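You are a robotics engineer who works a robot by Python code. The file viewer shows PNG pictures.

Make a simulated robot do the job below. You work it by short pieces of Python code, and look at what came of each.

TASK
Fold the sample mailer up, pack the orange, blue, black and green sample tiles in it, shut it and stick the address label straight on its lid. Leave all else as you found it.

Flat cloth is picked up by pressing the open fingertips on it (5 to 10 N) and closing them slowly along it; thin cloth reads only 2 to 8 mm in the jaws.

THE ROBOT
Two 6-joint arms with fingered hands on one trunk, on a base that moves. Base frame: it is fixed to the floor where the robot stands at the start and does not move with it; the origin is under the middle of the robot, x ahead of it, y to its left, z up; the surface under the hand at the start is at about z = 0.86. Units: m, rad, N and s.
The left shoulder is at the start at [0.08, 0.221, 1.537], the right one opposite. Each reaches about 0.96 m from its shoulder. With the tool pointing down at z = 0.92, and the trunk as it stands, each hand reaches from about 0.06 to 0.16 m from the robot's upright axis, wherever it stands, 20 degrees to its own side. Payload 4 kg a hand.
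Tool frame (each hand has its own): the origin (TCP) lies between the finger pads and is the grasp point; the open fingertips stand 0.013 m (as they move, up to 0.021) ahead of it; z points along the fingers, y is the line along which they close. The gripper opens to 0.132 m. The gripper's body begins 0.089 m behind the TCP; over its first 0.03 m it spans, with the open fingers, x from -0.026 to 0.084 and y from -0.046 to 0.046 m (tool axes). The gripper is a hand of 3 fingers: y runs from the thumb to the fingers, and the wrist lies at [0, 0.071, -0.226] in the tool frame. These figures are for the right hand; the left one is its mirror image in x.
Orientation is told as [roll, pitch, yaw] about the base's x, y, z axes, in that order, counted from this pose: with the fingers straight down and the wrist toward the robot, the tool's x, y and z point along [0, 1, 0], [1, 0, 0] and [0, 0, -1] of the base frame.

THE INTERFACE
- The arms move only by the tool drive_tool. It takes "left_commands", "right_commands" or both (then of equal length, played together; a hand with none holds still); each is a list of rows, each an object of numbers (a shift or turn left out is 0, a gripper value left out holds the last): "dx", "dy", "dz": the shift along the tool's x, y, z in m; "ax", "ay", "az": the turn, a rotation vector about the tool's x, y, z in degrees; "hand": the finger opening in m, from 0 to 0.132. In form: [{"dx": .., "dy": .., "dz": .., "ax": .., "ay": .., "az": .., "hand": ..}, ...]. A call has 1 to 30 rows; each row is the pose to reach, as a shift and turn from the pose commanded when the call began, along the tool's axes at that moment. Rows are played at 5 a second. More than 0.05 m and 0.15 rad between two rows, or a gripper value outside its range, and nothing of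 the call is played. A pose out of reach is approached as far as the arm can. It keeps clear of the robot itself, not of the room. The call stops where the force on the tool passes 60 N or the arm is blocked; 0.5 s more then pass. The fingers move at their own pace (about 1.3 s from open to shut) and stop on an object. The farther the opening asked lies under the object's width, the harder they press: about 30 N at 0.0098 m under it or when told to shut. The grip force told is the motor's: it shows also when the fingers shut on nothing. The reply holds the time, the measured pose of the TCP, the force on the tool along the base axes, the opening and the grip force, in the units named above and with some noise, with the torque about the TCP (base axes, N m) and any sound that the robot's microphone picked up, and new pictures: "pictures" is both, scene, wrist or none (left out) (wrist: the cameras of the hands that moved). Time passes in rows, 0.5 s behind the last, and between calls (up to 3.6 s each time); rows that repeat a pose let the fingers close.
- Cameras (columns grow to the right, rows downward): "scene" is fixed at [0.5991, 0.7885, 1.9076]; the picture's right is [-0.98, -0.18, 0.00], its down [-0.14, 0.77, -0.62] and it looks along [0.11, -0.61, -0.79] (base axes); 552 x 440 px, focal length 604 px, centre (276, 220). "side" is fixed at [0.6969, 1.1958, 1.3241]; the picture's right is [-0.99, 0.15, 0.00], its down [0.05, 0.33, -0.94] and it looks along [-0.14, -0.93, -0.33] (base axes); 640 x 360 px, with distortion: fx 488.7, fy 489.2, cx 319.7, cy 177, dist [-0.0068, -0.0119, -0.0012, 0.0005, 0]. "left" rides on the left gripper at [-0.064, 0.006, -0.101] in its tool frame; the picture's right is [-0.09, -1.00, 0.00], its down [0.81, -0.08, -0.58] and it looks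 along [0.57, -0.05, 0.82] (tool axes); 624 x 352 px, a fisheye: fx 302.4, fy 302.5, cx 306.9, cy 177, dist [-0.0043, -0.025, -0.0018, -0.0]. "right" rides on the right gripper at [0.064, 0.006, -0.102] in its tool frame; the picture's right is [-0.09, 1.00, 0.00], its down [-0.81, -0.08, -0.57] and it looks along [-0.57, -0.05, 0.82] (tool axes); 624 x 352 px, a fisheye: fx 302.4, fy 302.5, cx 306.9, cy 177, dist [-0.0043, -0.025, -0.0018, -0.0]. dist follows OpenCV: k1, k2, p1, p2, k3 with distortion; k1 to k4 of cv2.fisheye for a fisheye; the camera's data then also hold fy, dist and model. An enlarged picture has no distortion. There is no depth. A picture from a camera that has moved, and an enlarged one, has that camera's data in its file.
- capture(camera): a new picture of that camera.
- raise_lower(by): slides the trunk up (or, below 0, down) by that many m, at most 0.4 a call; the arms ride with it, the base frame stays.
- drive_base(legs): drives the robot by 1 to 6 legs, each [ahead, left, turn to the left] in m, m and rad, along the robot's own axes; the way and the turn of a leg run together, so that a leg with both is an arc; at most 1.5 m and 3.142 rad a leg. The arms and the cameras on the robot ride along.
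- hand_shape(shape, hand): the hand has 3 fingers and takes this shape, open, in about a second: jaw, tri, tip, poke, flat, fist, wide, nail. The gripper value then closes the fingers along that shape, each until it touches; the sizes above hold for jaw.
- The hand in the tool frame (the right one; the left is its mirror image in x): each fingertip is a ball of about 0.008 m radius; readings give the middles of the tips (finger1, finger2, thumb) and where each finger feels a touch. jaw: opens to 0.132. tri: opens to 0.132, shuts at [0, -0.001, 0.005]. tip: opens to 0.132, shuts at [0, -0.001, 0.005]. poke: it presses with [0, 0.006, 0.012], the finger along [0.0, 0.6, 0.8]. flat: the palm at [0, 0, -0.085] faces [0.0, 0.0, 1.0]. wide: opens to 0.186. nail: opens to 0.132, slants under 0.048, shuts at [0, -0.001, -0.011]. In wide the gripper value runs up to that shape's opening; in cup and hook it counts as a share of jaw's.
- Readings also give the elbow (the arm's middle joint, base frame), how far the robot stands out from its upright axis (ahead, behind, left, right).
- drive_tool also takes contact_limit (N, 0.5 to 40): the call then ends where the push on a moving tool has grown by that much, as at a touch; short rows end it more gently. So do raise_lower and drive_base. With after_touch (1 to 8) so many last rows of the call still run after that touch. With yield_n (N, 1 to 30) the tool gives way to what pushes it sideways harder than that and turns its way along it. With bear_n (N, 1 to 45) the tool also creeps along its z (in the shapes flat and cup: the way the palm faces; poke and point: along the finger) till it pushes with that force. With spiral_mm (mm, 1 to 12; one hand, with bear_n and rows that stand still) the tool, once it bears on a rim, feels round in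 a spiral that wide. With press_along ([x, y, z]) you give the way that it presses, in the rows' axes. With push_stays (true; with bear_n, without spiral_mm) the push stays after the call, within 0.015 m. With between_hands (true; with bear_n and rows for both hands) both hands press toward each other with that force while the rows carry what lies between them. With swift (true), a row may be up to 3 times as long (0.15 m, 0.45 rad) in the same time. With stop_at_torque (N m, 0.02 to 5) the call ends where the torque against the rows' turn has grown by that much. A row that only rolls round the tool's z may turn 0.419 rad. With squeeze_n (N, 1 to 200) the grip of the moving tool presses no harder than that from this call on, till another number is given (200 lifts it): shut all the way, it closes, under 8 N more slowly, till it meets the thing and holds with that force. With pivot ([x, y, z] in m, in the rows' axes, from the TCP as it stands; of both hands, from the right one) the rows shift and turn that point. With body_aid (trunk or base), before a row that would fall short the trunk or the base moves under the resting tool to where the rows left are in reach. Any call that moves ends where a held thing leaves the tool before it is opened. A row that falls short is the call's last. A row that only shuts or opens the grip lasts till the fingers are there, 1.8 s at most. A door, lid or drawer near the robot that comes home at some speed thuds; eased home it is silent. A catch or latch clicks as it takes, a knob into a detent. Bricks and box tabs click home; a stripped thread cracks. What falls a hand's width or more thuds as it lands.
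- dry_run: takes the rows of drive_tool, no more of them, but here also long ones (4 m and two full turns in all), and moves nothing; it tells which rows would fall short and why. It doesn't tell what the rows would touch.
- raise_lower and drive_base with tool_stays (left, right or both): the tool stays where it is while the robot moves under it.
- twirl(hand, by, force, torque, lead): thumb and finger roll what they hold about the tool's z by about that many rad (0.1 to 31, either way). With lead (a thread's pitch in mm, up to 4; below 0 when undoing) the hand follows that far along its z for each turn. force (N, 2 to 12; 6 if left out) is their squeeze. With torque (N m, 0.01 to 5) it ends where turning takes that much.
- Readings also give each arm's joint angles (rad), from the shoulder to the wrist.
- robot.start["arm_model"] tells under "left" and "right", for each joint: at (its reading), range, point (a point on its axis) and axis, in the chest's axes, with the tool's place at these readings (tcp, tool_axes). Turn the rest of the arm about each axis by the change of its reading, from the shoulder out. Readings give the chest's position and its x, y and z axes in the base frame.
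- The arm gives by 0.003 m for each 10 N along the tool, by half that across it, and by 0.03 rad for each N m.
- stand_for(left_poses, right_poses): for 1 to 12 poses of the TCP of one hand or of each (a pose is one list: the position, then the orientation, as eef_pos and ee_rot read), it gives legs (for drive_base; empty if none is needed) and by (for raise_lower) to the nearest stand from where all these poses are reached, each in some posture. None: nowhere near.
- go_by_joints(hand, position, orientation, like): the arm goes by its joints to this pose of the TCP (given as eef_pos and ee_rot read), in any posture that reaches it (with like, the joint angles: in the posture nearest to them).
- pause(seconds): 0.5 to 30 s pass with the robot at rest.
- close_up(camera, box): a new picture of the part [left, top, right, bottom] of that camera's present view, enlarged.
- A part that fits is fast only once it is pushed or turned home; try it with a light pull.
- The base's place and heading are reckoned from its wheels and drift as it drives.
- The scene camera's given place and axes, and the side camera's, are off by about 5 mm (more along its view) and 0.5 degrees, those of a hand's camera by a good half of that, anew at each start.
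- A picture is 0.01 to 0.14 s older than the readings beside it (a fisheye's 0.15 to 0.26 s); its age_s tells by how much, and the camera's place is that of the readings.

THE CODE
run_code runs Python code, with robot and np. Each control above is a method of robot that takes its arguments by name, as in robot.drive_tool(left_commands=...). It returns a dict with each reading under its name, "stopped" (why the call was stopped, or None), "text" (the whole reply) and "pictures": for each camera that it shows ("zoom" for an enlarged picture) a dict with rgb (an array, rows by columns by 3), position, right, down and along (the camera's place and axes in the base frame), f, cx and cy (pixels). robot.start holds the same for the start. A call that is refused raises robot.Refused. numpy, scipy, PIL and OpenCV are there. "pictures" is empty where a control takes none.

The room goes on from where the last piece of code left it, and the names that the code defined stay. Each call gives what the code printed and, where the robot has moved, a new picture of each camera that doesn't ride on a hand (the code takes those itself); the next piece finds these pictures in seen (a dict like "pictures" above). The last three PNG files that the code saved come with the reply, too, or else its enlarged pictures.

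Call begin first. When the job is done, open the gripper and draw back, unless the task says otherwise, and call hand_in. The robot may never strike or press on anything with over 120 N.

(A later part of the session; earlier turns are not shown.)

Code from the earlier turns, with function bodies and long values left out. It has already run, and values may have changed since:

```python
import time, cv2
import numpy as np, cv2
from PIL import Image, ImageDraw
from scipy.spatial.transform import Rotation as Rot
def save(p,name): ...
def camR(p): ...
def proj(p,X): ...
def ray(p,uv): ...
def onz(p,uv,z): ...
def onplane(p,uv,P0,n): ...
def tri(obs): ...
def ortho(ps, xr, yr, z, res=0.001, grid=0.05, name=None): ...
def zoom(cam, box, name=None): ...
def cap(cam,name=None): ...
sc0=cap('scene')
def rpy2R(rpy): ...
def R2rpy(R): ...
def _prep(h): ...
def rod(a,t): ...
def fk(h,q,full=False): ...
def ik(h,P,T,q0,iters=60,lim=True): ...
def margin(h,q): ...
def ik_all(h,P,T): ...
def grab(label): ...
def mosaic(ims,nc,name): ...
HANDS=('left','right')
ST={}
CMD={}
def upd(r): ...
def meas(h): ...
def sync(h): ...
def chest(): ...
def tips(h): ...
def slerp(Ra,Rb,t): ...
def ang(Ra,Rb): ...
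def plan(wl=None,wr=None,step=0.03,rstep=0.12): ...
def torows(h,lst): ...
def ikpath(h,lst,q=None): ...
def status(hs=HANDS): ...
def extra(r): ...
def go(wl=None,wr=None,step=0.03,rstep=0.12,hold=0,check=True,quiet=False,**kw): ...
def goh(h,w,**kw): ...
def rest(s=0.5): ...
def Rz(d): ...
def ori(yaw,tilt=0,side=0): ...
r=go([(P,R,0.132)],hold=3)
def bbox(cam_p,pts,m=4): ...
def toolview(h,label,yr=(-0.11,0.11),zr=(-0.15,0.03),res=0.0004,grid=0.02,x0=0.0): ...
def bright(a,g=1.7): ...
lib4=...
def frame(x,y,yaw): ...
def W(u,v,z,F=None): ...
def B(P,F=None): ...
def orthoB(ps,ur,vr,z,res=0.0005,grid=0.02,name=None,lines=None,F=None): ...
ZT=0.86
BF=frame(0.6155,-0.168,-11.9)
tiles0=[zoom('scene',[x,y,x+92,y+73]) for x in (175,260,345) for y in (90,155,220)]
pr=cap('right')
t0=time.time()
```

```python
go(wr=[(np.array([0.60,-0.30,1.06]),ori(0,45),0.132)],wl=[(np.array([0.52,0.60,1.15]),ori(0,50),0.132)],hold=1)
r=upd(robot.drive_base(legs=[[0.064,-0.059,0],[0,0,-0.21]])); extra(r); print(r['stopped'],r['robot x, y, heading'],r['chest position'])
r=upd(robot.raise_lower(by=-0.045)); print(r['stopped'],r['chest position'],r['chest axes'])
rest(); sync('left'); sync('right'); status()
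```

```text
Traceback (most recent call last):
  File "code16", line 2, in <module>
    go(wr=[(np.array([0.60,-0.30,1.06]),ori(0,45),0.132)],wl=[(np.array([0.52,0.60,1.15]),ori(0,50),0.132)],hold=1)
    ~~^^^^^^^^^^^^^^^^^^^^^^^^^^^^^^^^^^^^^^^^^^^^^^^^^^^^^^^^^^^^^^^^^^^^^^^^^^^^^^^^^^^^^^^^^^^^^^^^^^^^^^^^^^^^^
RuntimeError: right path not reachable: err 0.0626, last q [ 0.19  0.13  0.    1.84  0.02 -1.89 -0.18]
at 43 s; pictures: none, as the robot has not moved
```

```python
lib5=r'''
_G=np.array([0.003,0.012,0.03,0.06,0.09,0.132])
_F=np.array([[[29,-92],[40,-42],[26,-10],[9,5]],[[29,-92],[44,-43],[30,-11],[14,5]],[[29,-92],[50,-46],[39,-12],[23,5]],[[29,-92],[57,-50],[51,-14],[37.5,5]],[[29,-92],[60,-52],[62,-16],[53,5.5]],[[29,-92],[60,-51],[72,-18],[74,5]]])/1000
_T=np.array([[[-31,-91],[-43,-42],[-23,-15],[-10.3,4]],[[-31,-91],[-47,-43],[-28,-16],[-15,4]],[[-31,-91],[-52,-46],[-34,-16],[-24,4]],[[-31,-91],[-59,-50],[-46,-18],[-38.7,4]],[[-31,-91],[-63,-52],[-58,-19],[-54,4]],[[-31,-91],[-61,-51],[-70,-18],[-75,4]]])/1000
def chain(A,g): return np.array([[np.interp(g,_G,A[:,j,k]) for k in range(2)] for j in range(4)])
def thumb_t(g): c=chain(_T,g)[3]; return np.array([0,c[0],c[1]])
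def fing_t(g): c=chain(_F,g)[3]; return np.array([0,c[0],c[1]])
_HC={}
def hand_spheres(h,g):
    key=(h,round(g,3))
    if key in _HC: return _HC[key]
    C=[];Rr=[];N=[]; s=1 if h=='right' else -1
    for nm,x,A in(('f',0.012,_F),('f',-0.012,_F),('t',0,_T)):
        c=chain(A,g)
        for j,(n,ra) in enumerate(((6,0.0095),(4,0.009),(3,0.0083))):
            for t in np.arange(n)/n:
                p=c[j]+(c[j+1]-c[j])*t; C.append([x,p[0],p[1]]); Rr.append(ra); N.append(nm+str(j))
        C.append([x,c[3][0],c[3][1]]); Rr.append(0.008); N.append(nm+'tip')
    for y in(-0.018,0,0.018):
        for z in(-0.117,-0.135): C.append([0,y,z]); Rr.append(0.029); N.append('palm')
    C+=[[s*0.066,0.006,-0.108],[s*0.045,0.006,-0.12]]; Rr+=[0.02,0.016]; N+=['cam','cam']
    C+=[[0,0.025,-0.165],[0,0.048,-0.195],[0.02,0.071,-0.226],[-0.02,0.071,-0.226]]; Rr+=[0.036,0.04,0.05,0.05]; N+=['wrist']*4
    _HC[key]=(np.array(C),np.array(Rr),np.array(N)); return _HC[key]
def body(h,P,R,g,q=None):
    C,Rr,N=hand_spheres(h,g); C=P+C@R.T
    if q is not None:
        c,A=chest(); pts=fk(h,q,True)[2]@A.T+c; E,Wr,Sh=pts[3],pts[5],pts[1]
        a=[E+(Wr-E)*t for t in np.linspace(0,0.9,8)]+[Sh+(E-Sh)*t for t in np.linspace(0.3,0.9,4)]
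        C=np.r_[C,a]; Rr=np.r_[Rr,[0.052]*8,[0.06]*4]; N=np.r_[N,['fore']*8,['upper']*4]
    return C,Rr,N
def sdist(a,b):
    d=np.linalg.norm(a[0][:,None]-b[0][None],axis=2)-a[1][:,None]-b[1][None]; i,j=np.unravel_index(d.argmin(),d.shape); return float(d[i,j]),a[2][i],b[2][j]
def other(h): return 'left' if h=='right' else 'right'
def cur_body(h): return body(h,CMD[h][0],CMD[h][1],CMD[h][2],np.array(ST[h+'_joint angles']))
def solve(h,P,R,q0=None):
    C,A=chest(); qc=np.array(ST[h+'_joint angles'] if q0 is None else q0,float); best=None
    for seed in [qc]+[np.array([0,0.7,0,1.1,a,-1.3,b]) for a in(0,-0.8,0.8) for b in(0,-1.5,1.5,-2.7,2.7)]:
        q,e=ik(h,A.T@(P-C),A.T@R,seed,40)
        if e<1e-3 and q[5]<0 and abs(q[4])<2.2: return q
    return None
def jpath(h,P,R,g=None,n=None,start=None):
    C,A=chest(); P0,R0_,g0=start or CMD[h]; g=g0 if g is None else g
    qa,e=ik(h,A.T@(P0-C),A.T@R0_,solve(h,P0,R0_) if start else ST[h+'_joint angles']); qb=solve(h,np.array(P),R,qa)
    if qb is None: raise RuntimeError(h+' target not reachable')
    n=n or max(2,int(np.abs(qb-qa).max()/0.08)+1); out=[]
    p,t=fk(h,qa); dP=P0-(A@p+C); dR=R0_@(A@t).T
    for k in range(1,n+1):
        s=k/n; p,t=fk(h,qa+(qb-qa)*s); out.append((A@p+C+dP*(1-s),slerp(dR,np.eye(3),s)@A@t,g0+(g-g0)*s))
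    out[-1]=(np.array(P,float),R,g); return out
'''
open('lib5.py','w').write(lib5); exec(lib5)
wr=jpath('right',np.array([0.62,-0.30,1.06]),ori(0,50),0.132,n=10); wl=jpath('left',np.array([0.52,0.60,1.15]),ori(0,65),0.132,n=10)
print([np.round(w[0],3) for w in wr]); print([np.round(w[0],3) for w in wl])
print(min((body('right',*w)[0][:,2]-body('right',*w)[1]).min() for w in wr))
go(wl=wl,wr=wr,hold=1)
r=upd(robot.drive_base(legs=[[0.064,-0.059,0],[0,0,-0.21]])); extra(r); print(r['stopped'],r['robot x, y, heading'],r['chest position'])
r=upd(robot.raise_lower(by=-0.045)); print(r['stopped'],r['chest position'],r['chest axes'])
rest(); sync('left'); sync('right'); status()
```

```text
[array([ 0.66 , -0.28 ,  0.976]), array([ 0.668, -0.284,  0.97 ]), array([ 0.673, -0.287,  0.968]), array([ 0.675, -0.291,  0.97 ]), array([ 0.674, -0.294,  0.975]), array([ 0.669, -0.296,  0.984]), array([ 0.662, -0.298,  0.998]), array([ 0.651, -0.3  ,  1.015]), array([ 0.637, -0.3  ,  1.036]), array([ 0.62, -0.3 ,  1.06])]
[array([0.525, 0.784, 1.144]), array([0.528, 0.766, 1.139]), array([0.531, 0.748, 1.135]), array([0.533, 0.729, 1.133]), array([0.533, 0.71 , 1.133]), array([0.533, 0.689, 1.134]), array([0.531, 0.668, 1.136]), array([0.528, 0.646, 1.139]), array([0.525, 0.623, 1.144]), array([0.52, 0.6 , 1.15])]
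0.9319124661857622
   > left joints allow a turn about the tool's z of: [1.92, -4.014]
   > right joints allow a turn about the tool's z of: [3.142, -2.618]
  left P [0.5209 0.6009 1.1473] err mm [ 0.9  0.9 -2.7] rot err 0.005 F [0.4, 0.0, 0.7] gap 0.1312 grip 0.1 {}
  right P [ 0.6179 -0.3026  1.0605] err mm [-2.1 -2.6  0.5] rot err 0.008 F [-0.8, -0.1, 0.8] gap 0.1318 grip 0.1 {}
None [0.0647, -0.0588, -0.211] [0.0673, -0.0571, 1.5384]
None [0.0675, -0.0582, 1.493] [[0.9775, -0.2111, -0.0018], [0.2111, 0.9775, -0.0008], [0.0019, 0.0004, 1.0]]
  left P [0.7004 0.419  1.1033] err mm [0. 0. 0.] rot err 0.000 F [0.5, 0.3, 0.6] gap 0.1312 grip 0.1 {}
  right P [ 0.6044 -0.4842  1.0163] err mm [0. 0. 0.] rot err 0.000 F [-0.2, -0.3, -0.5] gap 0.1318 grip 0.0 {}
at 51 s; pictures: scene, side
```

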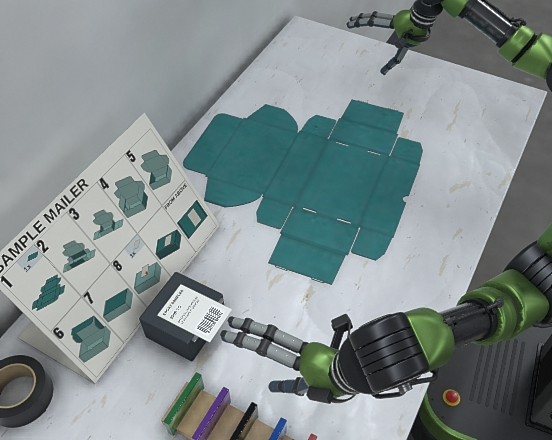

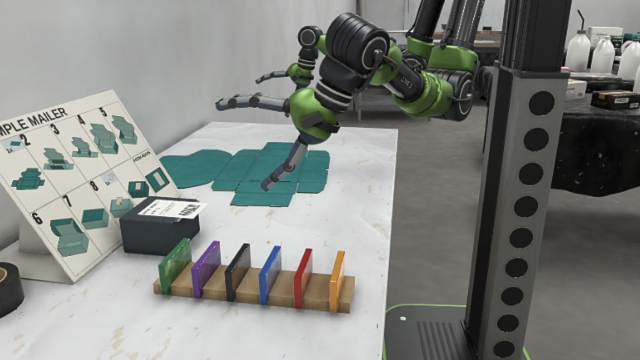

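```python
BF=frame(0.621,-0.174,-12.0)
def O(yaw,tilt=0,side=0,F=None): return ori((F or BF)['yaw']+yaw,tilt,side)
def lowest(h,path): return min((body(h,*w)[0][:,2]-body(h,*w)[1]).min() for w in path)-ZT
def transit(h,P,R,g=None,minz=0.05,**kw):
    w=jpath(h,P,R,g); lo=lowest(h,w); qs,_,_=ikpath(h,w); ob=cur_body(other(h))
    d=min(sdist(body(h,*x,q),ob)[0] for x,q in zip(w,qs))
    if lo<minz or d<0.02: raise RuntimeError('transit unsafe: low %.3f other arm %.3f'%(lo,d))
    return goh(h,w,step=0.045,rstep=0.14,**kw)
def hcap(h):
    rest(0.5); p=cap(h); p['hand']=h; p['tool']=meas(h); return p
CAL=[]
for h,s in(('right',1),('left',-1)):
    for (u,v,z,yaw,tilt,side) in [(-0.03,-0.05,0.20,0,40,25),(0.03,-0.03,0.2,-90,0,25),(-0.08,-0.10,0.18,70,15,10)]:
        transit(h,W(u,v*s,z),O(yaw*s,tilt,side*s),0.132,quiet=True); CAL.append(hcap(h))
    transit(h,W(-0.08,-0.36*s,0.22),O(0,55),quiet=True)
mosaic([p['rgb'] for p in CAL],2,'z1.png')
```

```text
Traceback (most recent call last):
  File "code18", line 15, in <module>
    transit(h,W(u,v*s,z),O(yaw*s,tilt,side*s),0.132,quiet=True); CAL.append(hcap(h))
    ~~~~~~~^^^^^^^^^^^^^^^^^^^^^^^^^^^^^^^^^^^^^^^^^^^^^^^^^^^^
  File "code18", line 6, in transit
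    w=jpath(h,P,R,g); lo=lowest(h,w); qs,_,_=ikpath(h,w); ob=cur_body(other(h))
RuntimeError: right target not reachable
at 59 s; pictures: scene, side
```

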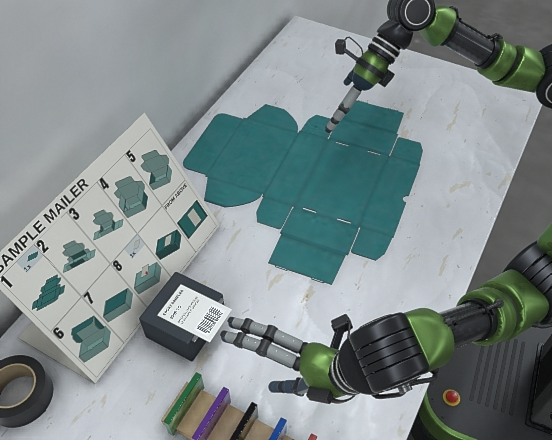

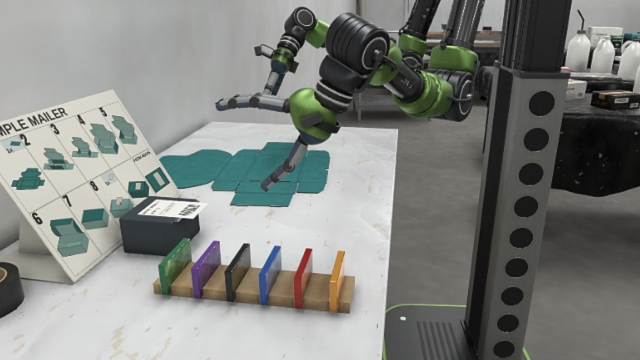

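```python
h='right'
for c in [(-0.03,-0.10,0.15,80,15,-20),(-0.03,-0.12,0.15,60,35,0),(0.0,-0.12,0.15,60,40,0)]:
    q=solve(h,W(*c[:3]),O(*c[3:])); print(c,q)
c=(-0.03,-0.10,0.15,80,15,-20)
transit(h,W(*c[:3]),O(*c[3:]),0.132,quiet=True); CAL.append(hcap(h))
transit(h,W(-0.08,-0.36,0.22),O(0,55),quiet=True)
h='left'; s=-1
transit(h,W(-0.05,0.30,0.24),O(0,60),quiet=True)
for (u,v,z,yaw,tilt,side) in [(-0.03,-0.05,0.20,0,40,25),(0.03,-0.03,0.2,-90,0,25),c]:
    transit(h,W(u,v*s,z),O(yaw*s,tilt,side*s),0.132,quiet=True); CAL.append(hcap(h))
transit(h,W(-0.12,0.36,0.22),O(0,60),quiet=True)
mosaic([p['rgb'] for p in CAL],2,'z1.png')
```

```text
(-0.03, -0.1, 0.15, 80, 15, -20) [-0.3698  0.1213  0.      1.8724 -0.58   -1.8824 -1.1656]
(-0.03, -0.12, 0.15, 60, 35, 0) None
(0.0, -0.12, 0.15, 60, 40, 0) [-0.0584  0.2096  0.      1.7462  0.0001 -1.9568 -0.992 ]
at 94 s; pictures: scene, side, z1.png
```

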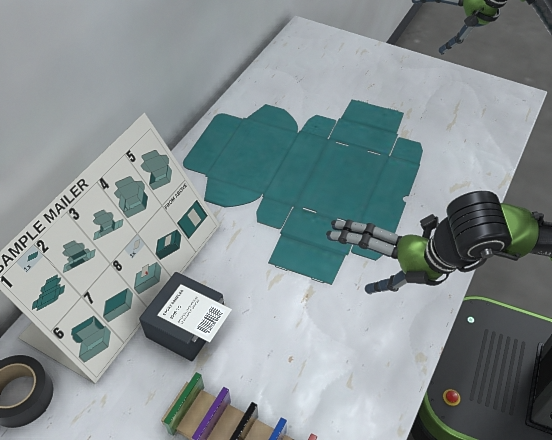

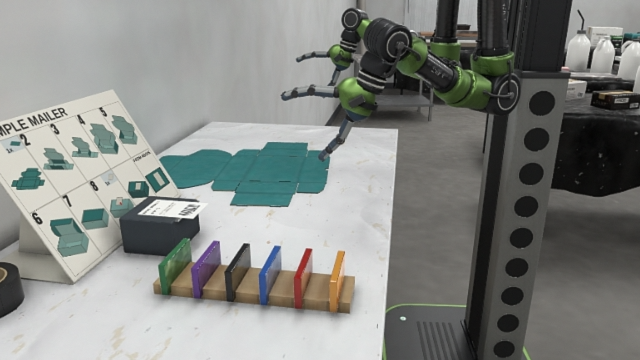

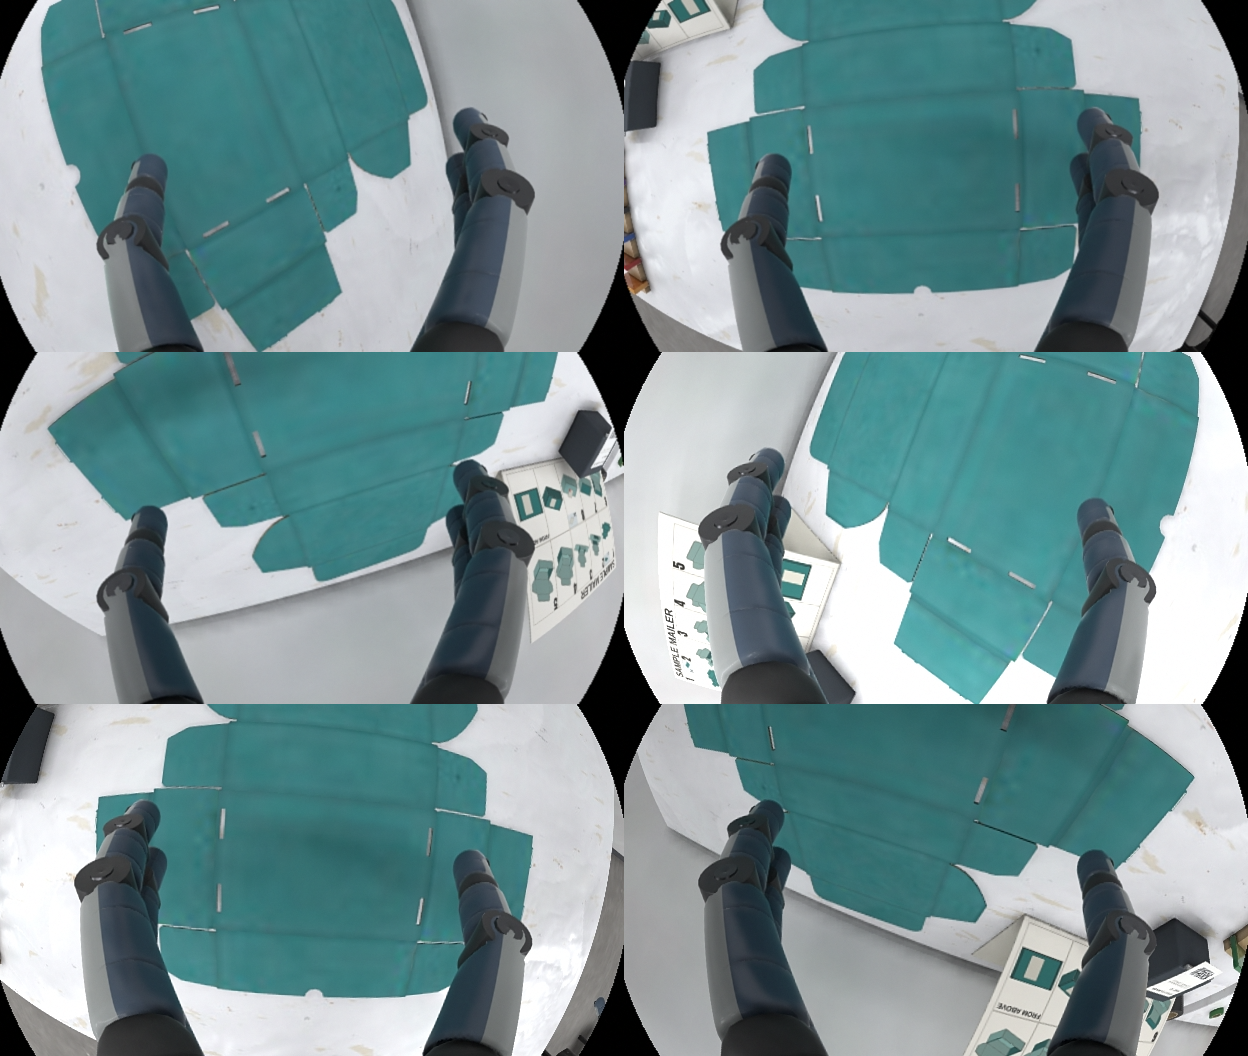

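```python
def TP(X,R,t): return np.asarray(X,float)-R@t    # TCP position that puts tool point t at X
def avg(h,n=4):
    Ps=[];Ts=[];Fs=[]
    for i in range(n):
        rest(0.5); Ps.append(meas(h)[0]); Ts.append(tips(h)); Fs.append(ST.get(h+'_mean force',ST[h+'_force']))
    return np.mean(Ps,0),np.mean(Ts,0),np.mean(Fs,0)
h='right'; g=0.132; t=thumb_t(g)
R=O(60,45); transit(h,TP(W(-0.17,-0.28,0.08),R,t),R,g,quiet=True)
for yaw,tilt in((90,12),(90,30),(60,45),(30,60),(30,75)):
    R=O(yaw,tilt)
    goh(h,[(TP(W(-0.17,-0.28,0.03),R,t),R)],quiet=True,hold=1)
    r=goh(h,[(TP(W(-0.17,-0.28,-0.002),R,t),R)],step=0.002,contact_limit=2,quiet=True)
    P,T,F=avg(h); print(tilt,'thumb centre z %.4f'%T[2,2],'nominal %.4f'%((P+meas(h)[1]@t)[2]),'F',F)
    goh(h,[(TP(W(-0.17,-0.28,0.03),R,t),R)],quiet=True)
print(r['text'])
```

```text
> right_touch: [-, -, [0.0, -0.077, 0.0129]]
   > right joints allow a turn about the tool's z of: [0.349, -1.396]
   > stopped in row 13 (right hand): the force on the tool changed by as much as was asked; the commanded pose now lies on the row's line, as far along as the tool got
STOPPED: stopped in row 13 (right hand): the force on the tool changed by as much as was asked; the commanded pose now lies on the row's line, as far along as the tool got
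12 thumb centre z 0.8682 nominal 0.8680 F [0.03   0.3275 1.135 ]
   > right joints allow a turn about the tool's z of: [0.349, -1.047]
   > stopped in row 12 (right hand): the force on the tool changed by as much as was asked; the commanded pose now lies on the row's line, as far along as the tool got
STOPPED: stopped in row 12 (right hand): the force on the tool changed by as much as was asked; the commanded pose now lies on the row's line, as far along as the tool got
30 thumb centre z 0.8699 nominal 0.8692 F [-0.195  -0.0425  0.08  ]
   > right_touch: [-, -, [-0.0028, -0.0836, 0.0101]]
   > right joints allow a turn about the tool's z of: [0.349, -1.396]
   > stopped in row 12 (right hand): the force on the tool changed by as much as was asked; the commanded pose now lies on the row's line, as far along as the tool got
STOPPED: stopped in row 12 (right hand): the force on the tool changed by as much as was asked; the commanded pose now lies on the row's line, as far along as the tool got
45 thumb centre z 0.8702 nominal 0.8700 F [ 0.0125 -0.0225  0.4025]
   > right_touch: [-, -, [0.0002, -0.0841, 0.0093]]
   > right joints allow a turn about the tool's z of: [3.316, -0.175]
   > stopped in row 13 (right hand): the force on the tool changed by as much as was asked; the commanded pose now lies on the row's line, as far along as the tool got
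STOPPED: stopped in row 13 (right hand): the force on the tool changed by as much as was asked; the commanded pose now lies on the row's line, as far along as the tool got
60 thumb centre z 0.8705 nominal 0.8707 F [0.4975 0.2625 1.58  ]
   > right_touch: [-, -, [-0.0051, -0.0836, 0.0096]]
   > right joints allow a turn about the tool's z of: [1.571, 0.0]
   > stopped in row 12 (right hand): the force on the tool changed by as much as was asked; the commanded pose now lies on the row's line, as far along as the tool got
STOPPED: stopped in row 12 (right hand): the force on the tool changed by as much as was asked; the commanded pose now lies on the row's line, as far along as the tool got
75 thumb centre z 0.8714 nominal 0.8717 F [-0.1225  0.045   0.37  ]
time_s: 130.9
left_eef_pos: [0.5767, 0.203, 1.0789]
left_ee_rot: [0.001, -1.05, -0.209]
left_force: [0.1, 1.3, 0.3]
left_torque: [0.02, -0.01, 0.01]
left_finger_gap: 0.1312
left_grip_force: 0.0
left_shape: jaw
left_fingertips: [[-0.0121, 0.0738, 0.0049], [0.0122, 0.0738, 0.0044], [0.0, -0.0748, 0.0041]]
left_joint angles: [0.609, -0.286, 0.0, 2.354, 0.202, -1.77, -0.536]
left_elbow: [0.1247, 0.1139, 1.1212]
right_eef_pos: [0.4152, -0.4071, 0.9429]
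right_ee_rot: [0.015, -1.197, 0.302]
right_force: [-0.1, 0.7, 0.6]
right_torque: [0.01, 0.0, 0.03]
right_finger_gap: 0.1321
right_grip_force: 0.0
right_shape: jaw
right_fingertips: [[0.0127, 0.0738, 0.0045], [-0.0118, 0.0738, 0.0048], [-0.0003, -0.0751, 0.0045]]
right_touch: [-, -, [-0.0051, -0.0836, 0.0096]]
right_joint angles: [0.663, -0.414, 0.0, 1.967, 0.475, -1.381, -1.241]
right_elbow: [0.0206, -0.2006, 1.1345]
right joints allow a turn about the tool's z of: [1.571, 0.0]
trunk travel left (down, up): [-0.745, 0.095]
robot x, y, heading: [0.0647, -0.0588, -0.211]
stands out: [0.498, 0.29, 0.417, 0.422]
chest position: [0.0656, -0.0586, 1.4935]
chest axes: [[0.9775, -0.211, -0.0009], [0.211, 0.9775, -0.0001], [0.0009, -0.0001, 1.0]]
stopped in row 12 (right hand): the force on the tool changed by as much as was asked; the commanded pose now lies on the row's line, as far along as the tool got
at 133 s; pictures: scene, side
```

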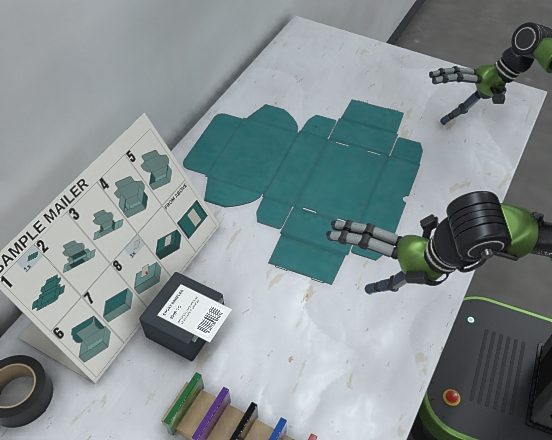

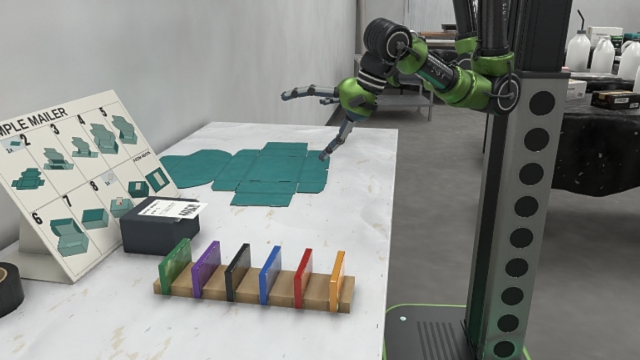

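```python
from scipy.optimize import least_squares
from scipy import ndimage as ndi
ZT=0.860; TH=0.003
sc1=cap('scene'); 
def tealmask(rgb):
    a=rgb.astype(float); return (a[...,1]-a[...,0])
def edgepts(p,thr=None):
    a=p['rgb'].astype(float); T=(a[...,1]-a[...,0]); m=(T>30)&(a[...,1]>a[...,2]-15)
    lab,n=ndi.label(m); k=np.argmax(np.bincount(lab[lab>0])); m=lab==k
    lev=np.median(T[m])/2
    m2=ndi.binary_dilation(m,iterations=2); bright_=ndi.maximum_filter(a.min(2),5)>130
    pts=[]; T=T-lev
    for ax in(0,1):
        A=T[:-1] if ax==0 else T[:,:-1]; Bq=T[1:] if ax==0 else T[:,1:]
        ok=(A*Bq<0)&(m2&bright_)[:A.shape[0],:A.shape[1]]
        r,c=np.nonzero(ok); f=A[r,c]/(A[r,c]-Bq[r,c])
        pts.append(np.stack([c+(f if ax==1 else 0)+0.5,r+(f if ax==0 else 0)+0.5],1))
    return np.concatenate(pts)
def rays(p,uv):
    f=p['f']; fy=p.get('fy',f); m=p.get('model'); x=(uv[:,0]-p['cx'])/f; y=(uv[:,1]-p['cy'])/fy
    if m=='fisheye':
        td=np.hypot(x,y); th=td.copy(); k=p['dist']
        for i in range(20): th=td/(1+k[0]*th**2+k[1]*th**4+k[2]*th**6+k[3]*th**8)
        s=np.sin(th)/np.maximum(td,1e-9); d=np.stack([x*s,y*s,np.cos(th)],1)
    else: d=np.stack([x,y,np.ones_like(x)],1)
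    return d/np.linalg.norm(d,axis=1)[:,None]     # camera axes
# straight outline pieces in (u,|v|), from parameters
names=['uf','ve','vin','us','ut','vd','vt']; d0=np.array([0.153,0.1885,0.280,0.077,0.372,0.177,0.104])
def segs(d):
    uf,ve,vin,us,ut,vd,vt=d
    return [((-uf,0.015),(-uf,0.112)),((-0.133,ve),(-0.086,ve)),((0.086,ve),(0.131,ve)),((-0.02,vin),(0.02,vin)),((0.058,vin),(0.067,vin)),((-0.058,vin),(-0.067,vin)),
            ((ut,0),(ut,0.08)),((0.222,vd),(0.265,vd)),((0.306,vt),(0.345,vt)),((us-0.004,0.21),(us-0.007,0.275)),((-us+0.004,0.21),(-us+0.007,0.275))]
def corr(p,c):
    q=dict(p); Rc=camR(p); q['position']=p['position']+Rc@c[:3]; R=Rc@Rot.from_rotvec(c[3:]).as_matrix()
    q['right'],q['down'],q['along']=R.T; return q
sdz=[zoom('side',[145,135,245,210]),zoom('side',[235,135,335,210])]
views=[(p,p['hand']) for p in CAL]+[(p,'scene') for p in tiles0]+[(p,'side') for p in sdz]
cams=['right','left','scene','side']
data=[]
for p,c in views:
    try: e=edgepts(p)
    except Exception as ex: continue
    e=e[::3 if c in HANDS else 9]; data.append((p,c,rays(p,e)))
def backs(x):
    F=frame(x[0],x[1],np.degrees(x[2])); out=[]
    for p,c,d in data:
        q=corr(p,x[10+6*cams.index(c):16+6*cams.index(c)]); D=d@camR(q).T; t=(ZT+TH-q['position'][2])/D[:,2]
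        X=B(q['position']+D*t[:,None],F); X[:,1]=np.abs(X[:,1]); w=np.abs(D[:,2])*p['f']/t; out.append((X[:,:2],np.minimum(w,1500)))
    return out
x=np.r_[0.621,-0.174,np.radians(-12),d0,np.zeros(24)]
for it,gate in enumerate((0.016,0.012,0.006,0.004,0.003)):
    asg=[]
    for X,w in backs(x):
        best=np.full(len(X),-1); bd=np.full(len(X),gate)
        for k,(a,b) in enumerate(segs(x[3:10])):
            a=np.array(a);b=np.array(b);L=np.linalg.norm(b-a);tt=(b-a)/L;n=np.array([-tt[1],tt[0]])
            s=(X-a)@tt; dd=np.abs((X-a)@n); ok=(s>0)&(s<L)&(dd<bd); best[ok]=k; bd[ok]=dd[ok]
        asg.append(best)
    def res(x,split=False):
        Sg=np.array(segs(x[3:10])); tt=Sg[:,1]-Sg[:,0]; tt/=np.linalg.norm(tt,axis=1)[:,None]; N=np.stack([-tt[:,1],tt[:,0]],1); o=[]
        for (X,w),a in zip(backs(x),asg):
            ok=a>=0; e=((X[ok]-Sg[a[ok],0])*N[a[ok]]).sum(1); o.append(e if split else e*w[ok]*0.5)
        if split: return o
        pri=np.r_[[0.003]*3,[0.005]*3,[0.003]*3,[0.005]*3,[0.007]*3,[0.009]*3,[0.007]*3,[0.009]*3]
        return np.r_[np.concatenate(o),x[10:]/pri*1.5,(x[3:10]-d0)/0.003]
    x=least_squares(res,x,loss='soft_l1',x_scale=0.001).x
print('blank',x[:2],np.degrees(x[2])); print(dict(zip(names,np.round(x[3:10],4))))
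for i,c in enumerate(cams): print(c,x[10+6*i:13+6*i]*1000,np.degrees(x[13+6*i:16+6*i]))
for (p,c,d),e in zip(data,res(x,True)): print(c,len(e),'rms mm %.2f'%(1000*np.sqrt(np.mean(e**2)) if len(e) else 0))
```

```text
blank [ 0.621  -0.1736] -12.066896858522586
{'uf': np.float64(0.1541), 've': np.float64(0.1904), 'vin': np.float64(0.2825), 'us': np.float64(0.0777), 'ut': np.float64(0.3752), 'vd': np.float64(0.1787), 'vt': np.float64(0.1045)}
right [ 1.7874 -1.0444 -4.0789] [-0.2023 -0.0697 -0.4307]
left [-2.6219  4.8425 -1.0803] [ 0.1608 -0.0006 -0.0235]
scene [ 1.0765  2.0293 -1.4761] [ 0.3667 -0.2509  0.0668]
side [0.7394 2.7148 1.8792] [-0.1698 -0.0658 -0.09  ]
right 175 rms mm 0.58
right 158 rms mm 0.92
right 165 rms mm 0.63
left 223 rms mm 0.39
left 133 rms mm 0.63
left 151 rms mm 0.94
scene 51 rms mm 0.15
scene 5 rms mm 0.02
scene 0 rms mm 0.00
scene 44 rms mm 0.15
scene 0 rms mm 0.00
scene 54 rms mm 0.19
scene 53 rms mm 0.17
scene 48 rms mm 0.05
scene 15 rms mm 0.07
side 31 rms mm 0.44
side 59 rms mm 0.40
at 133 s; pictures: 169_zoom.png, 170_zoom.png
```

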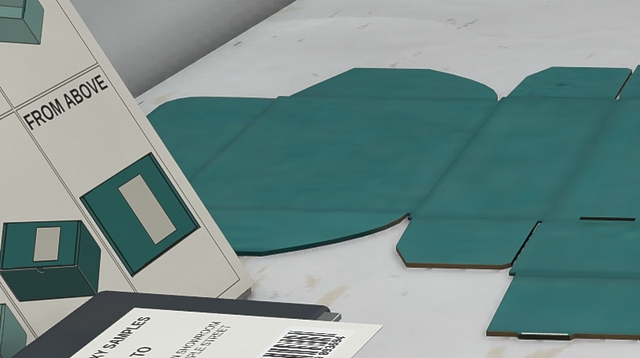

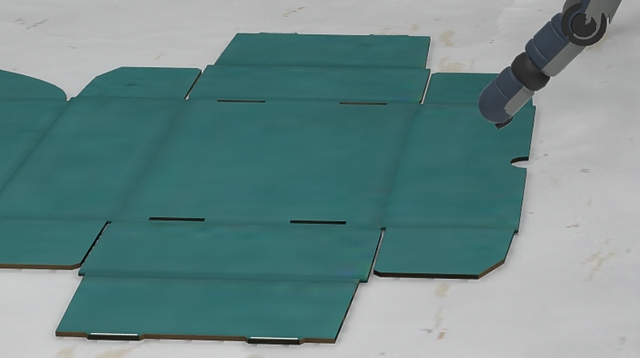

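```python
CC={c:x[10+6*i:16+6*i].copy() for i,c in enumerate(cams)}
BF=frame(x[0],x[1],np.degrees(x[2]))
lib6=r'''
def zoom(cam, box, name=None):
    p=corr(robot.close_up(camera=cam, box=[int(b) for b in box])['pictures']['zoom'],CC[cam])
    if name: save(p,name)
    return p
def cap(cam,name=None):
    p=corr(robot.capture(camera=cam)['pictures'][cam],CC[cam])
    if name: save(p,name)
    return p
# mailer model, flat coordinates (u,v) in mm; hinge: point, outward direction
def _mk():
    M={}
    M['floor']=(None,None,None,[(-77,-120),(77,-120),(77,120),(-77,120)])
    M['front']=('floor',(-77,0),(-1,0),[(-77,-118.5),(-154,-118.5),(-154,118.5),(-77,118.5)])
    M['back']=('floor',(77,0),(1,0),[(77,-118.5),(154,-118.5),(154,118.5),(77,118.5)])
    M['lid']=('back',(154,0),(1,0),[(154,-110),(303,-110),(303,110),(154,110)])
    M['tuck']=('lid',(303,0),(1,0),[(303,-104.5),(358,-104.5),(370,-98),(375,-84),(375,84),(370,98),(358,104.5),(303,104.5)])
    for n,s in(('L',1),('R',-1)):
        M['fe'+n]=('front',(0,118.5*s),(0,s),[(-80,118.5*s),(-80,186*s),(-84,190*s),(-137,190*s),(-149.5,166*s),(-152.5,118.5*s)])
        M['be'+n]=('back',(0,118.5*s),(0,s),[(80,118.5*s),(80,186*s),(84,190*s),(137,190*s),(149.5,166*s),(152.5,118.5*s)])
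        M['side'+n]=('floor',(0,120*s),(0,s),[(-77.5,120*s),(-77.5,199.5*s),(77.5,199.5*s),(77.5,120*s)])
        M['sp'+n]=('side'+n,(0,199.5*s),(0,s),[(-74,199.5*s),(-74,205.5*s),(74,205.5*s),(74,199.5*s)])
        M['in'+n]=('sp'+n,(0,205.5*s),(0,s),[(-74,205.5*s),(-70.5,282.5*s),(70.5,282.5*s),(74,205.5*s)])
        M['dust'+n]=('lid',(0,110*s),(0,s),[(157,110*s),(159,122*s),(170,141*s),(192,162*s),(219,178.5*s),(272,178.5*s),(297,110*s)])
    return M
MM=_mk(); ANG={k:0. for k in MM}
def pose_of(k,A=None):
    A=A or ANG; par,hp,hd,_=MM[k]
    if par is None: return np.eye(3),np.zeros(3)
    R,t=pose_of(par,A); d=np.array([hd[0],hd[1],0.]); ax=np.cross(d,[0,0,1.]); p=np.array([hp[0],hp[1],0])/1000+[0,0,HZ]
    Q=rod(ax,np.radians(A[k])); return R@Q, R@(p-Q@p)+t
HZ=0.0015
def ppt(k,u,v,n=0.,A=None):
    """box-frame point of panel k, flat coords (m), n = height above the board's mid plane (inside +)"""
    R,t=pose_of(k,A); return R@np.array([u,v,TH/2+n])+t
def Wb(b): return W(*b)
def poly(k,A=None,n=0.): return np.array([ppt(k,u/1000,v/1000,n,A) for u,v in MM[k][3]])
def overlay(p,A=None,keys=None,hands=(),sc=1,n=0.0):
    I=Image.fromarray(p['rgb']); 
    if sc!=1: I=I.resize((int(I.width*sc),int(I.height*sc)),Image.BICUBIC)
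    D=ImageDraw.Draw(I)
    for k in (MM if keys is None else keys):
        P=np.array([Wb(b) for b in poly(k,A,n)]); P=np.r_[P,P[:1]]
        L=np.concatenate([np.linspace(P[i],P[i+1],8) for i in range(len(P)-1)]); uv=proj(p,L)*sc
        for a,b in zip(uv[:-1],uv[1:]):
            if np.abs(a).max()<5000 and np.abs(b).max()<5000: D.line([tuple(a),tuple(b)],fill=(255,255,0))
    for h in hands:
        for T in tips(h):
            c=proj(p,T)*sc; r=0.0085/np.linalg.norm(T-p['position'])*p['f']*sc
            if np.abs(c).max()<5000: D.ellipse([c[0]-r,c[1]-r,c[0]+r,c[1]+r],outline=(255,0,0))
    return np.array(I)
def pdist(k,C,A=None):
    """distance from base-frame points to panel k's surface"""
    R,t=pose_of(k,A); X=(B(C)-t)@R; X[:,2]-=TH/2; V=np.array(MM[k][3],float)/1000
    a=V; b=np.roll(V,-1,0); ab=b-a; ap=X[:,None,:2]-a[None]; s=np.clip((ap*ab).sum(2)/(ab*ab).sum(1),0,1)
    d2=np.linalg.norm(ap-s[...,None]*ab,axis=2).min(1); cr=ab[None,:,0]*ap[...,1]-ab[None,:,1]*ap[...,0]
    inside=(cr>=0).all(1)|(cr<=0).all(1); d2[inside]=0
    return np.hypot(d2,np.maximum(np.abs(X[:,2])-TH/2,0))
def clear(bd,A=None,keys=None,skip=()):
    C,Rr,N=bd; m=~np.isin(N,skip); C,Rr,N=C[m],Rr[m],N[m]; out=[]
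    for k in (keys or MM):
        d=pdist(k,C,A)-Rr; i=d.argmin(); out.append((round(float(d[i]),4),k,str(N[i])))
    return sorted(out)
SC=cap('scene'); SD=cap('side')
def look(cam,ur=(-0.17,0.2),vr=(-0.22,0.22),zr=(0,0.1)):
    pts=np.array([W(u,v,z) for u in ur for v in vr for z in zr]); return zoom(cam,bbox(SC if cam=='scene' else SD,pts,0))
'''
open('lib6.py','w').write(lib6); exec(lib6)
p=look('scene',(-0.16,0.38),(-0.29,0.29),(0,0)); save(overlay(p,sc=2,n=0.0015),'z1.png')
ims=[]
for h in HANDS:
    ims.append(overlay(hcap(h),hands=[h]))
for h in HANDS:
    for cam,pc in(('scene',SC),('side',SD)):
        ims.append(overlay(zoom(cam,bbox(pc,tips(h),12)),keys=[],hands=[h]))
mosaic(ims,2,'z2.png')
```

```text
at 134 s; pictures: scene, side, z1.png, z2.png
```

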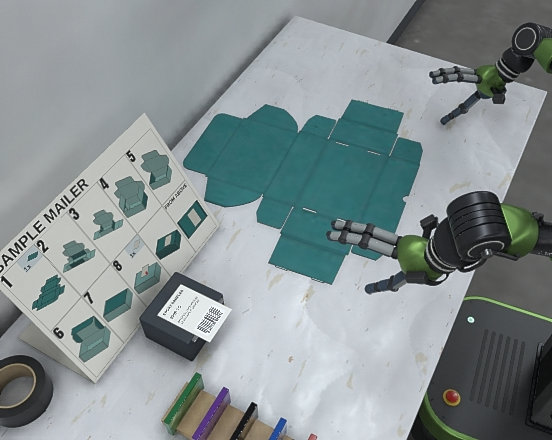

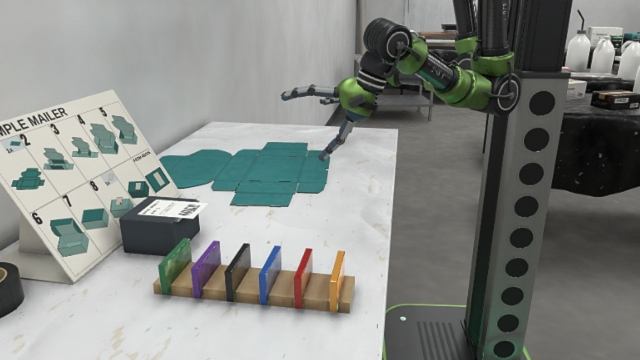

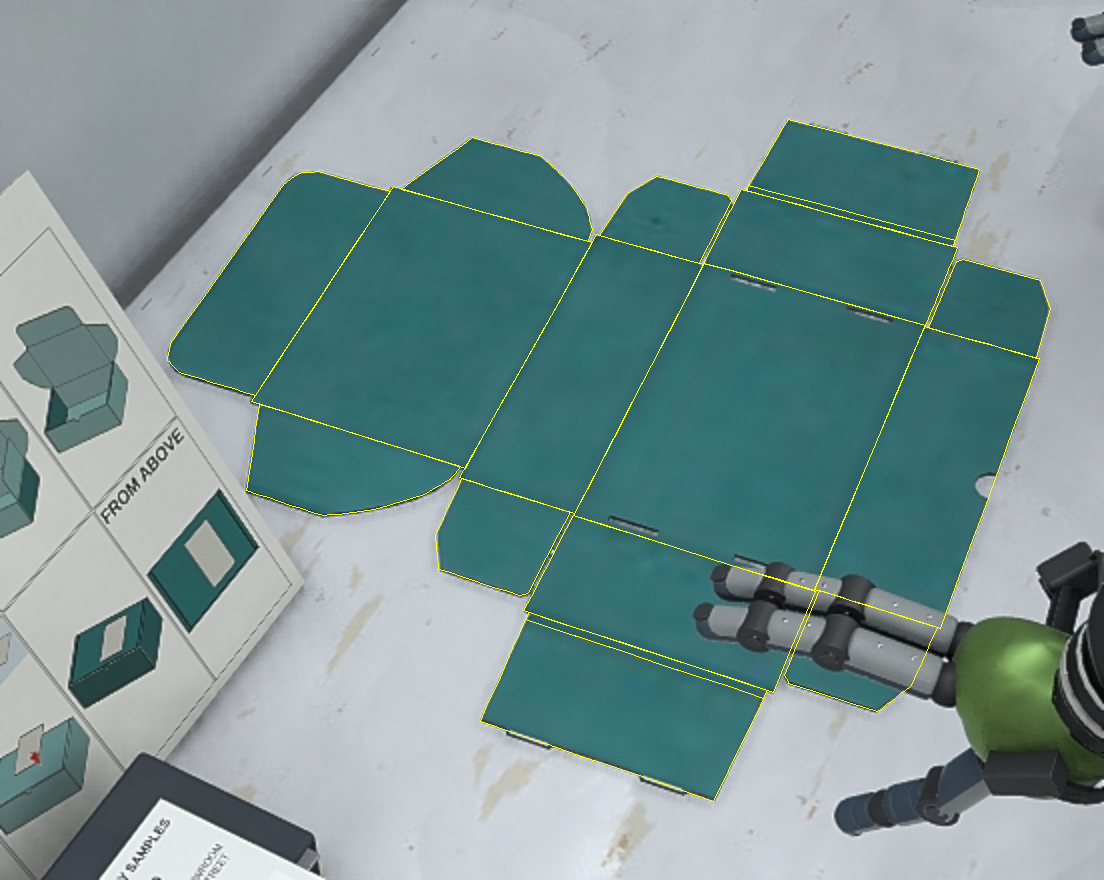

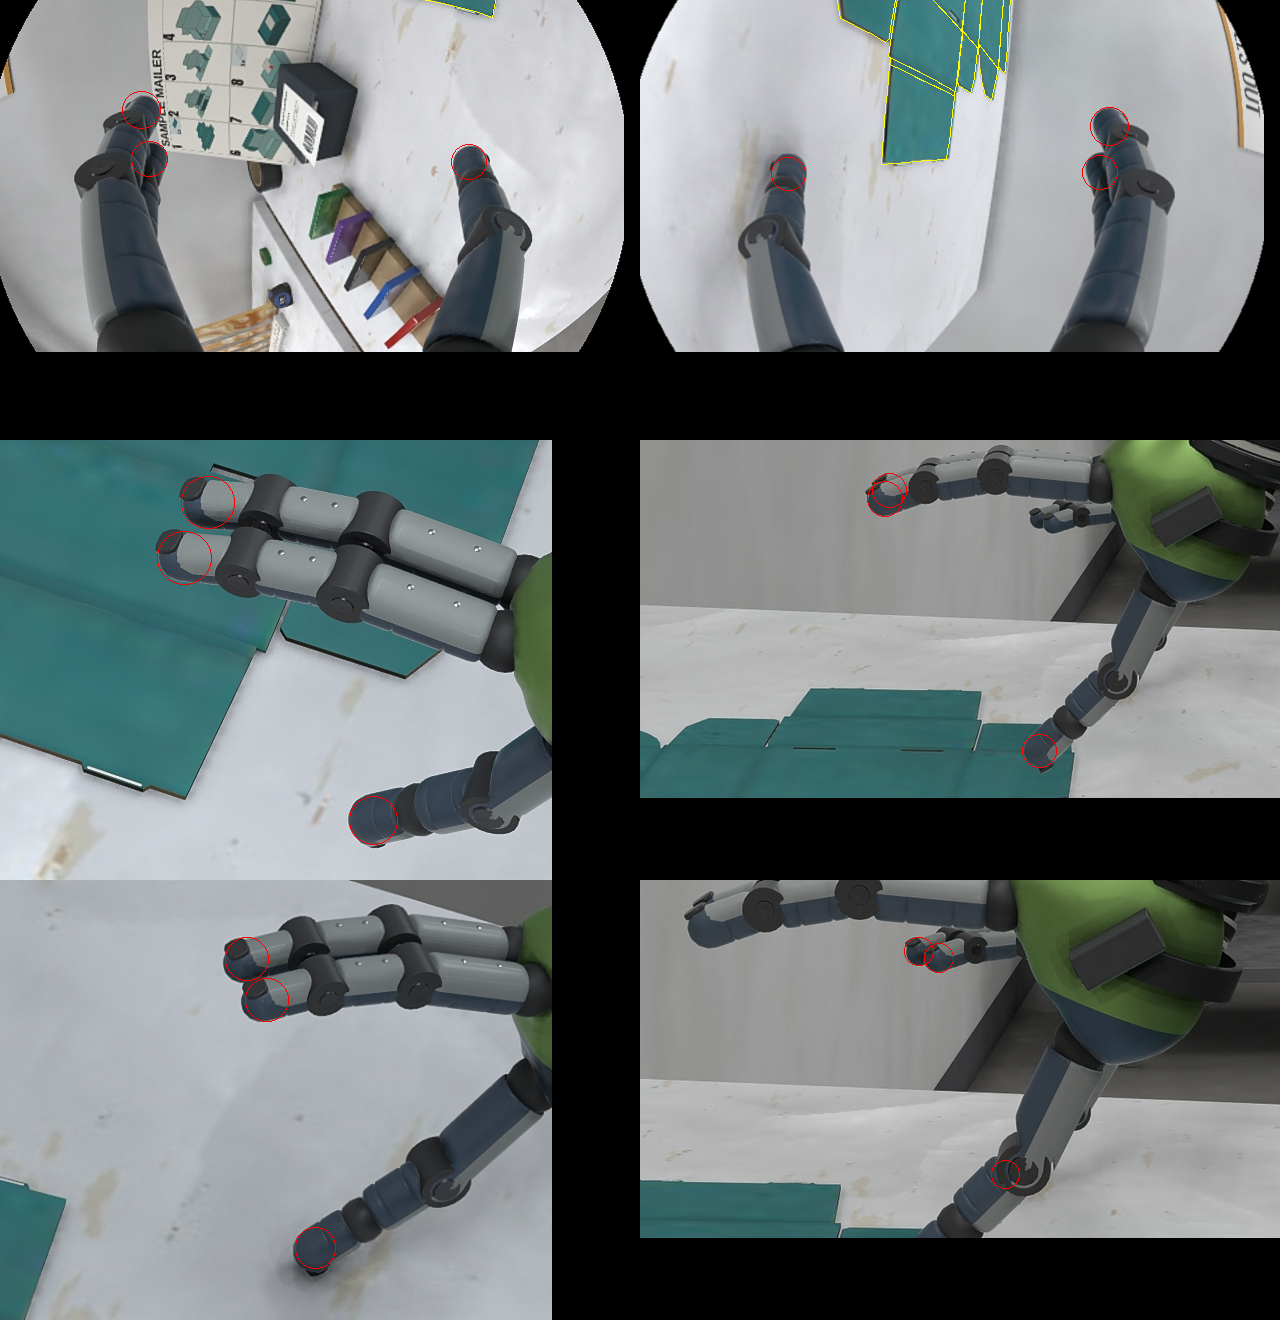

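```python
transit('right',W(-0.05,-0.33,0.25),O(10,80),quiet=True,minz=0.01)
p=hcap('right'); save(p,'z1.png')
zoom('right',[440,20,624,220],'z2.png');
```

```text
at 137 s; pictures: scene, side, z1.png, z2.png
```

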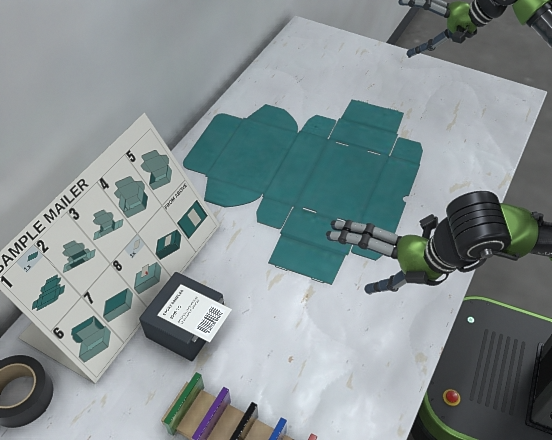

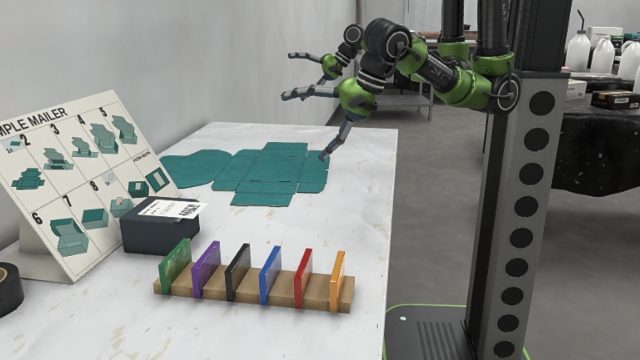

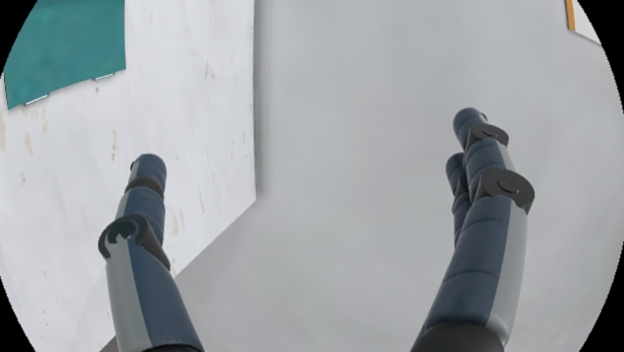

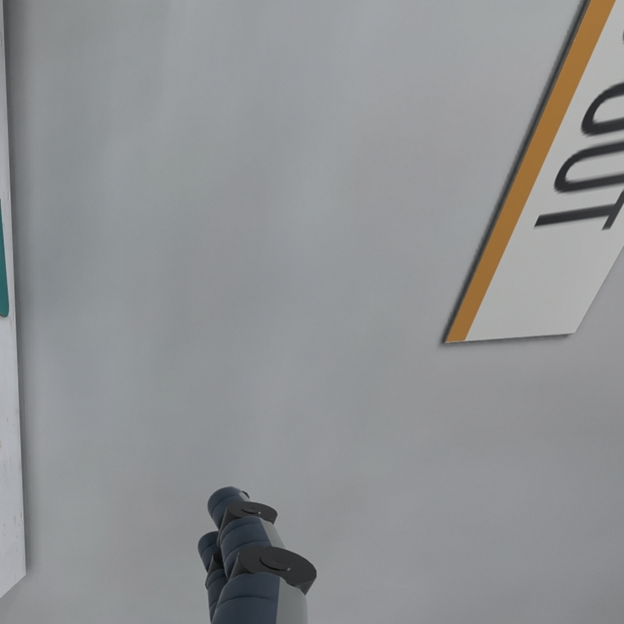

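```python
def touch(h,X,R=None,lim=2,step=0.002):
    import io,contextlib
    with contextlib.redirect_stdout(io.StringIO()):
        r=goh(h,[(X,R)],step=step,contact_limit=lim,quiet=True)
    return bool(r['stopped'])
def FB(h): return np.array(ST.get(h+'_mean force',ST[h+'_force']))@BF['R']
def rep(h,n=2):
    P,T,F=avg(h,n); print(h,'tcp',np.round(B(P)*1000,1),'f1',np.round(B(T[0])*1000,1),'f2',np.round(B(T[1])*1000,1),'th',np.round(B(T[2])*1000,1),'F',np.round(F@BF['R'],1),ST.get(h+'_touch',''))
    return P,T,F
h='left'
R=O(90,0,0)
transit(h,W(0.03,0.035,0.08),R,0.12,quiet=True,minz=0.03)
goh(h,[(W(0.03,0.035,0.024),R)],quiet=True,hold=2)
print(touch(h,W(0.03,0.035,0.008))); rep(h)
P=CMD[h][0].copy()
for k in range(3):
    P=P-[0,0,0.0015]; goh(h,[(P,)],hold=1,quiet=True); rep(h)
print(ST['left_fingertips'])
```

```text
True
left tcp [29.2 32.8 14.7] f1 [ 41.6 101.5  10.7] f2 [ 17.3 100.6   9.8] th [ 29.3 -35.7  10.2] F [ 0.4 -0.3  0.3] 
left tcp [29.1 32.9 14.5] f1 [ 41.2 101.4   9.3] f2 [ 17.3 100.7   9.4] th [ 29.4 -36.3   9.5] F [0.2 0.2 2.9] [[-0.0109, 0.0704, 0.0133], [0.0115, 0.0716, 0.0137], [0.0001, -0.0683, 0.0133]]
left tcp [29.2 32.4 15. ] f1 [41.3 99.2 10. ] f2 [16.6 98.2  8.7] th [ 29.2 -35.1   9.3] F [-0.  -0.6  6.1] [[-0.0106, 0.0674, 0.0136], [0.0117, 0.0713, 0.0138], [0.0007, -0.0671, 0.0129]]
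left tcp [29.4 31.8 14.7] f1 [41.3 98.7  9.8] f2 [17.4 98.5  9. ] th [ 29.8 -35.6   9.9] F [-2. -1.  8.] [[-0.0108, 0.0697, 0.0121], [0.0116, 0.0722, 0.0127], [0.0002, -0.0681, 0.0119]]
[[-0.0122, 0.0668, 0.0054], [0.0117, 0.0667, 0.0062], [-0.0001, -0.0672, 0.0046]]
at 153 s; pictures: scene, side
```

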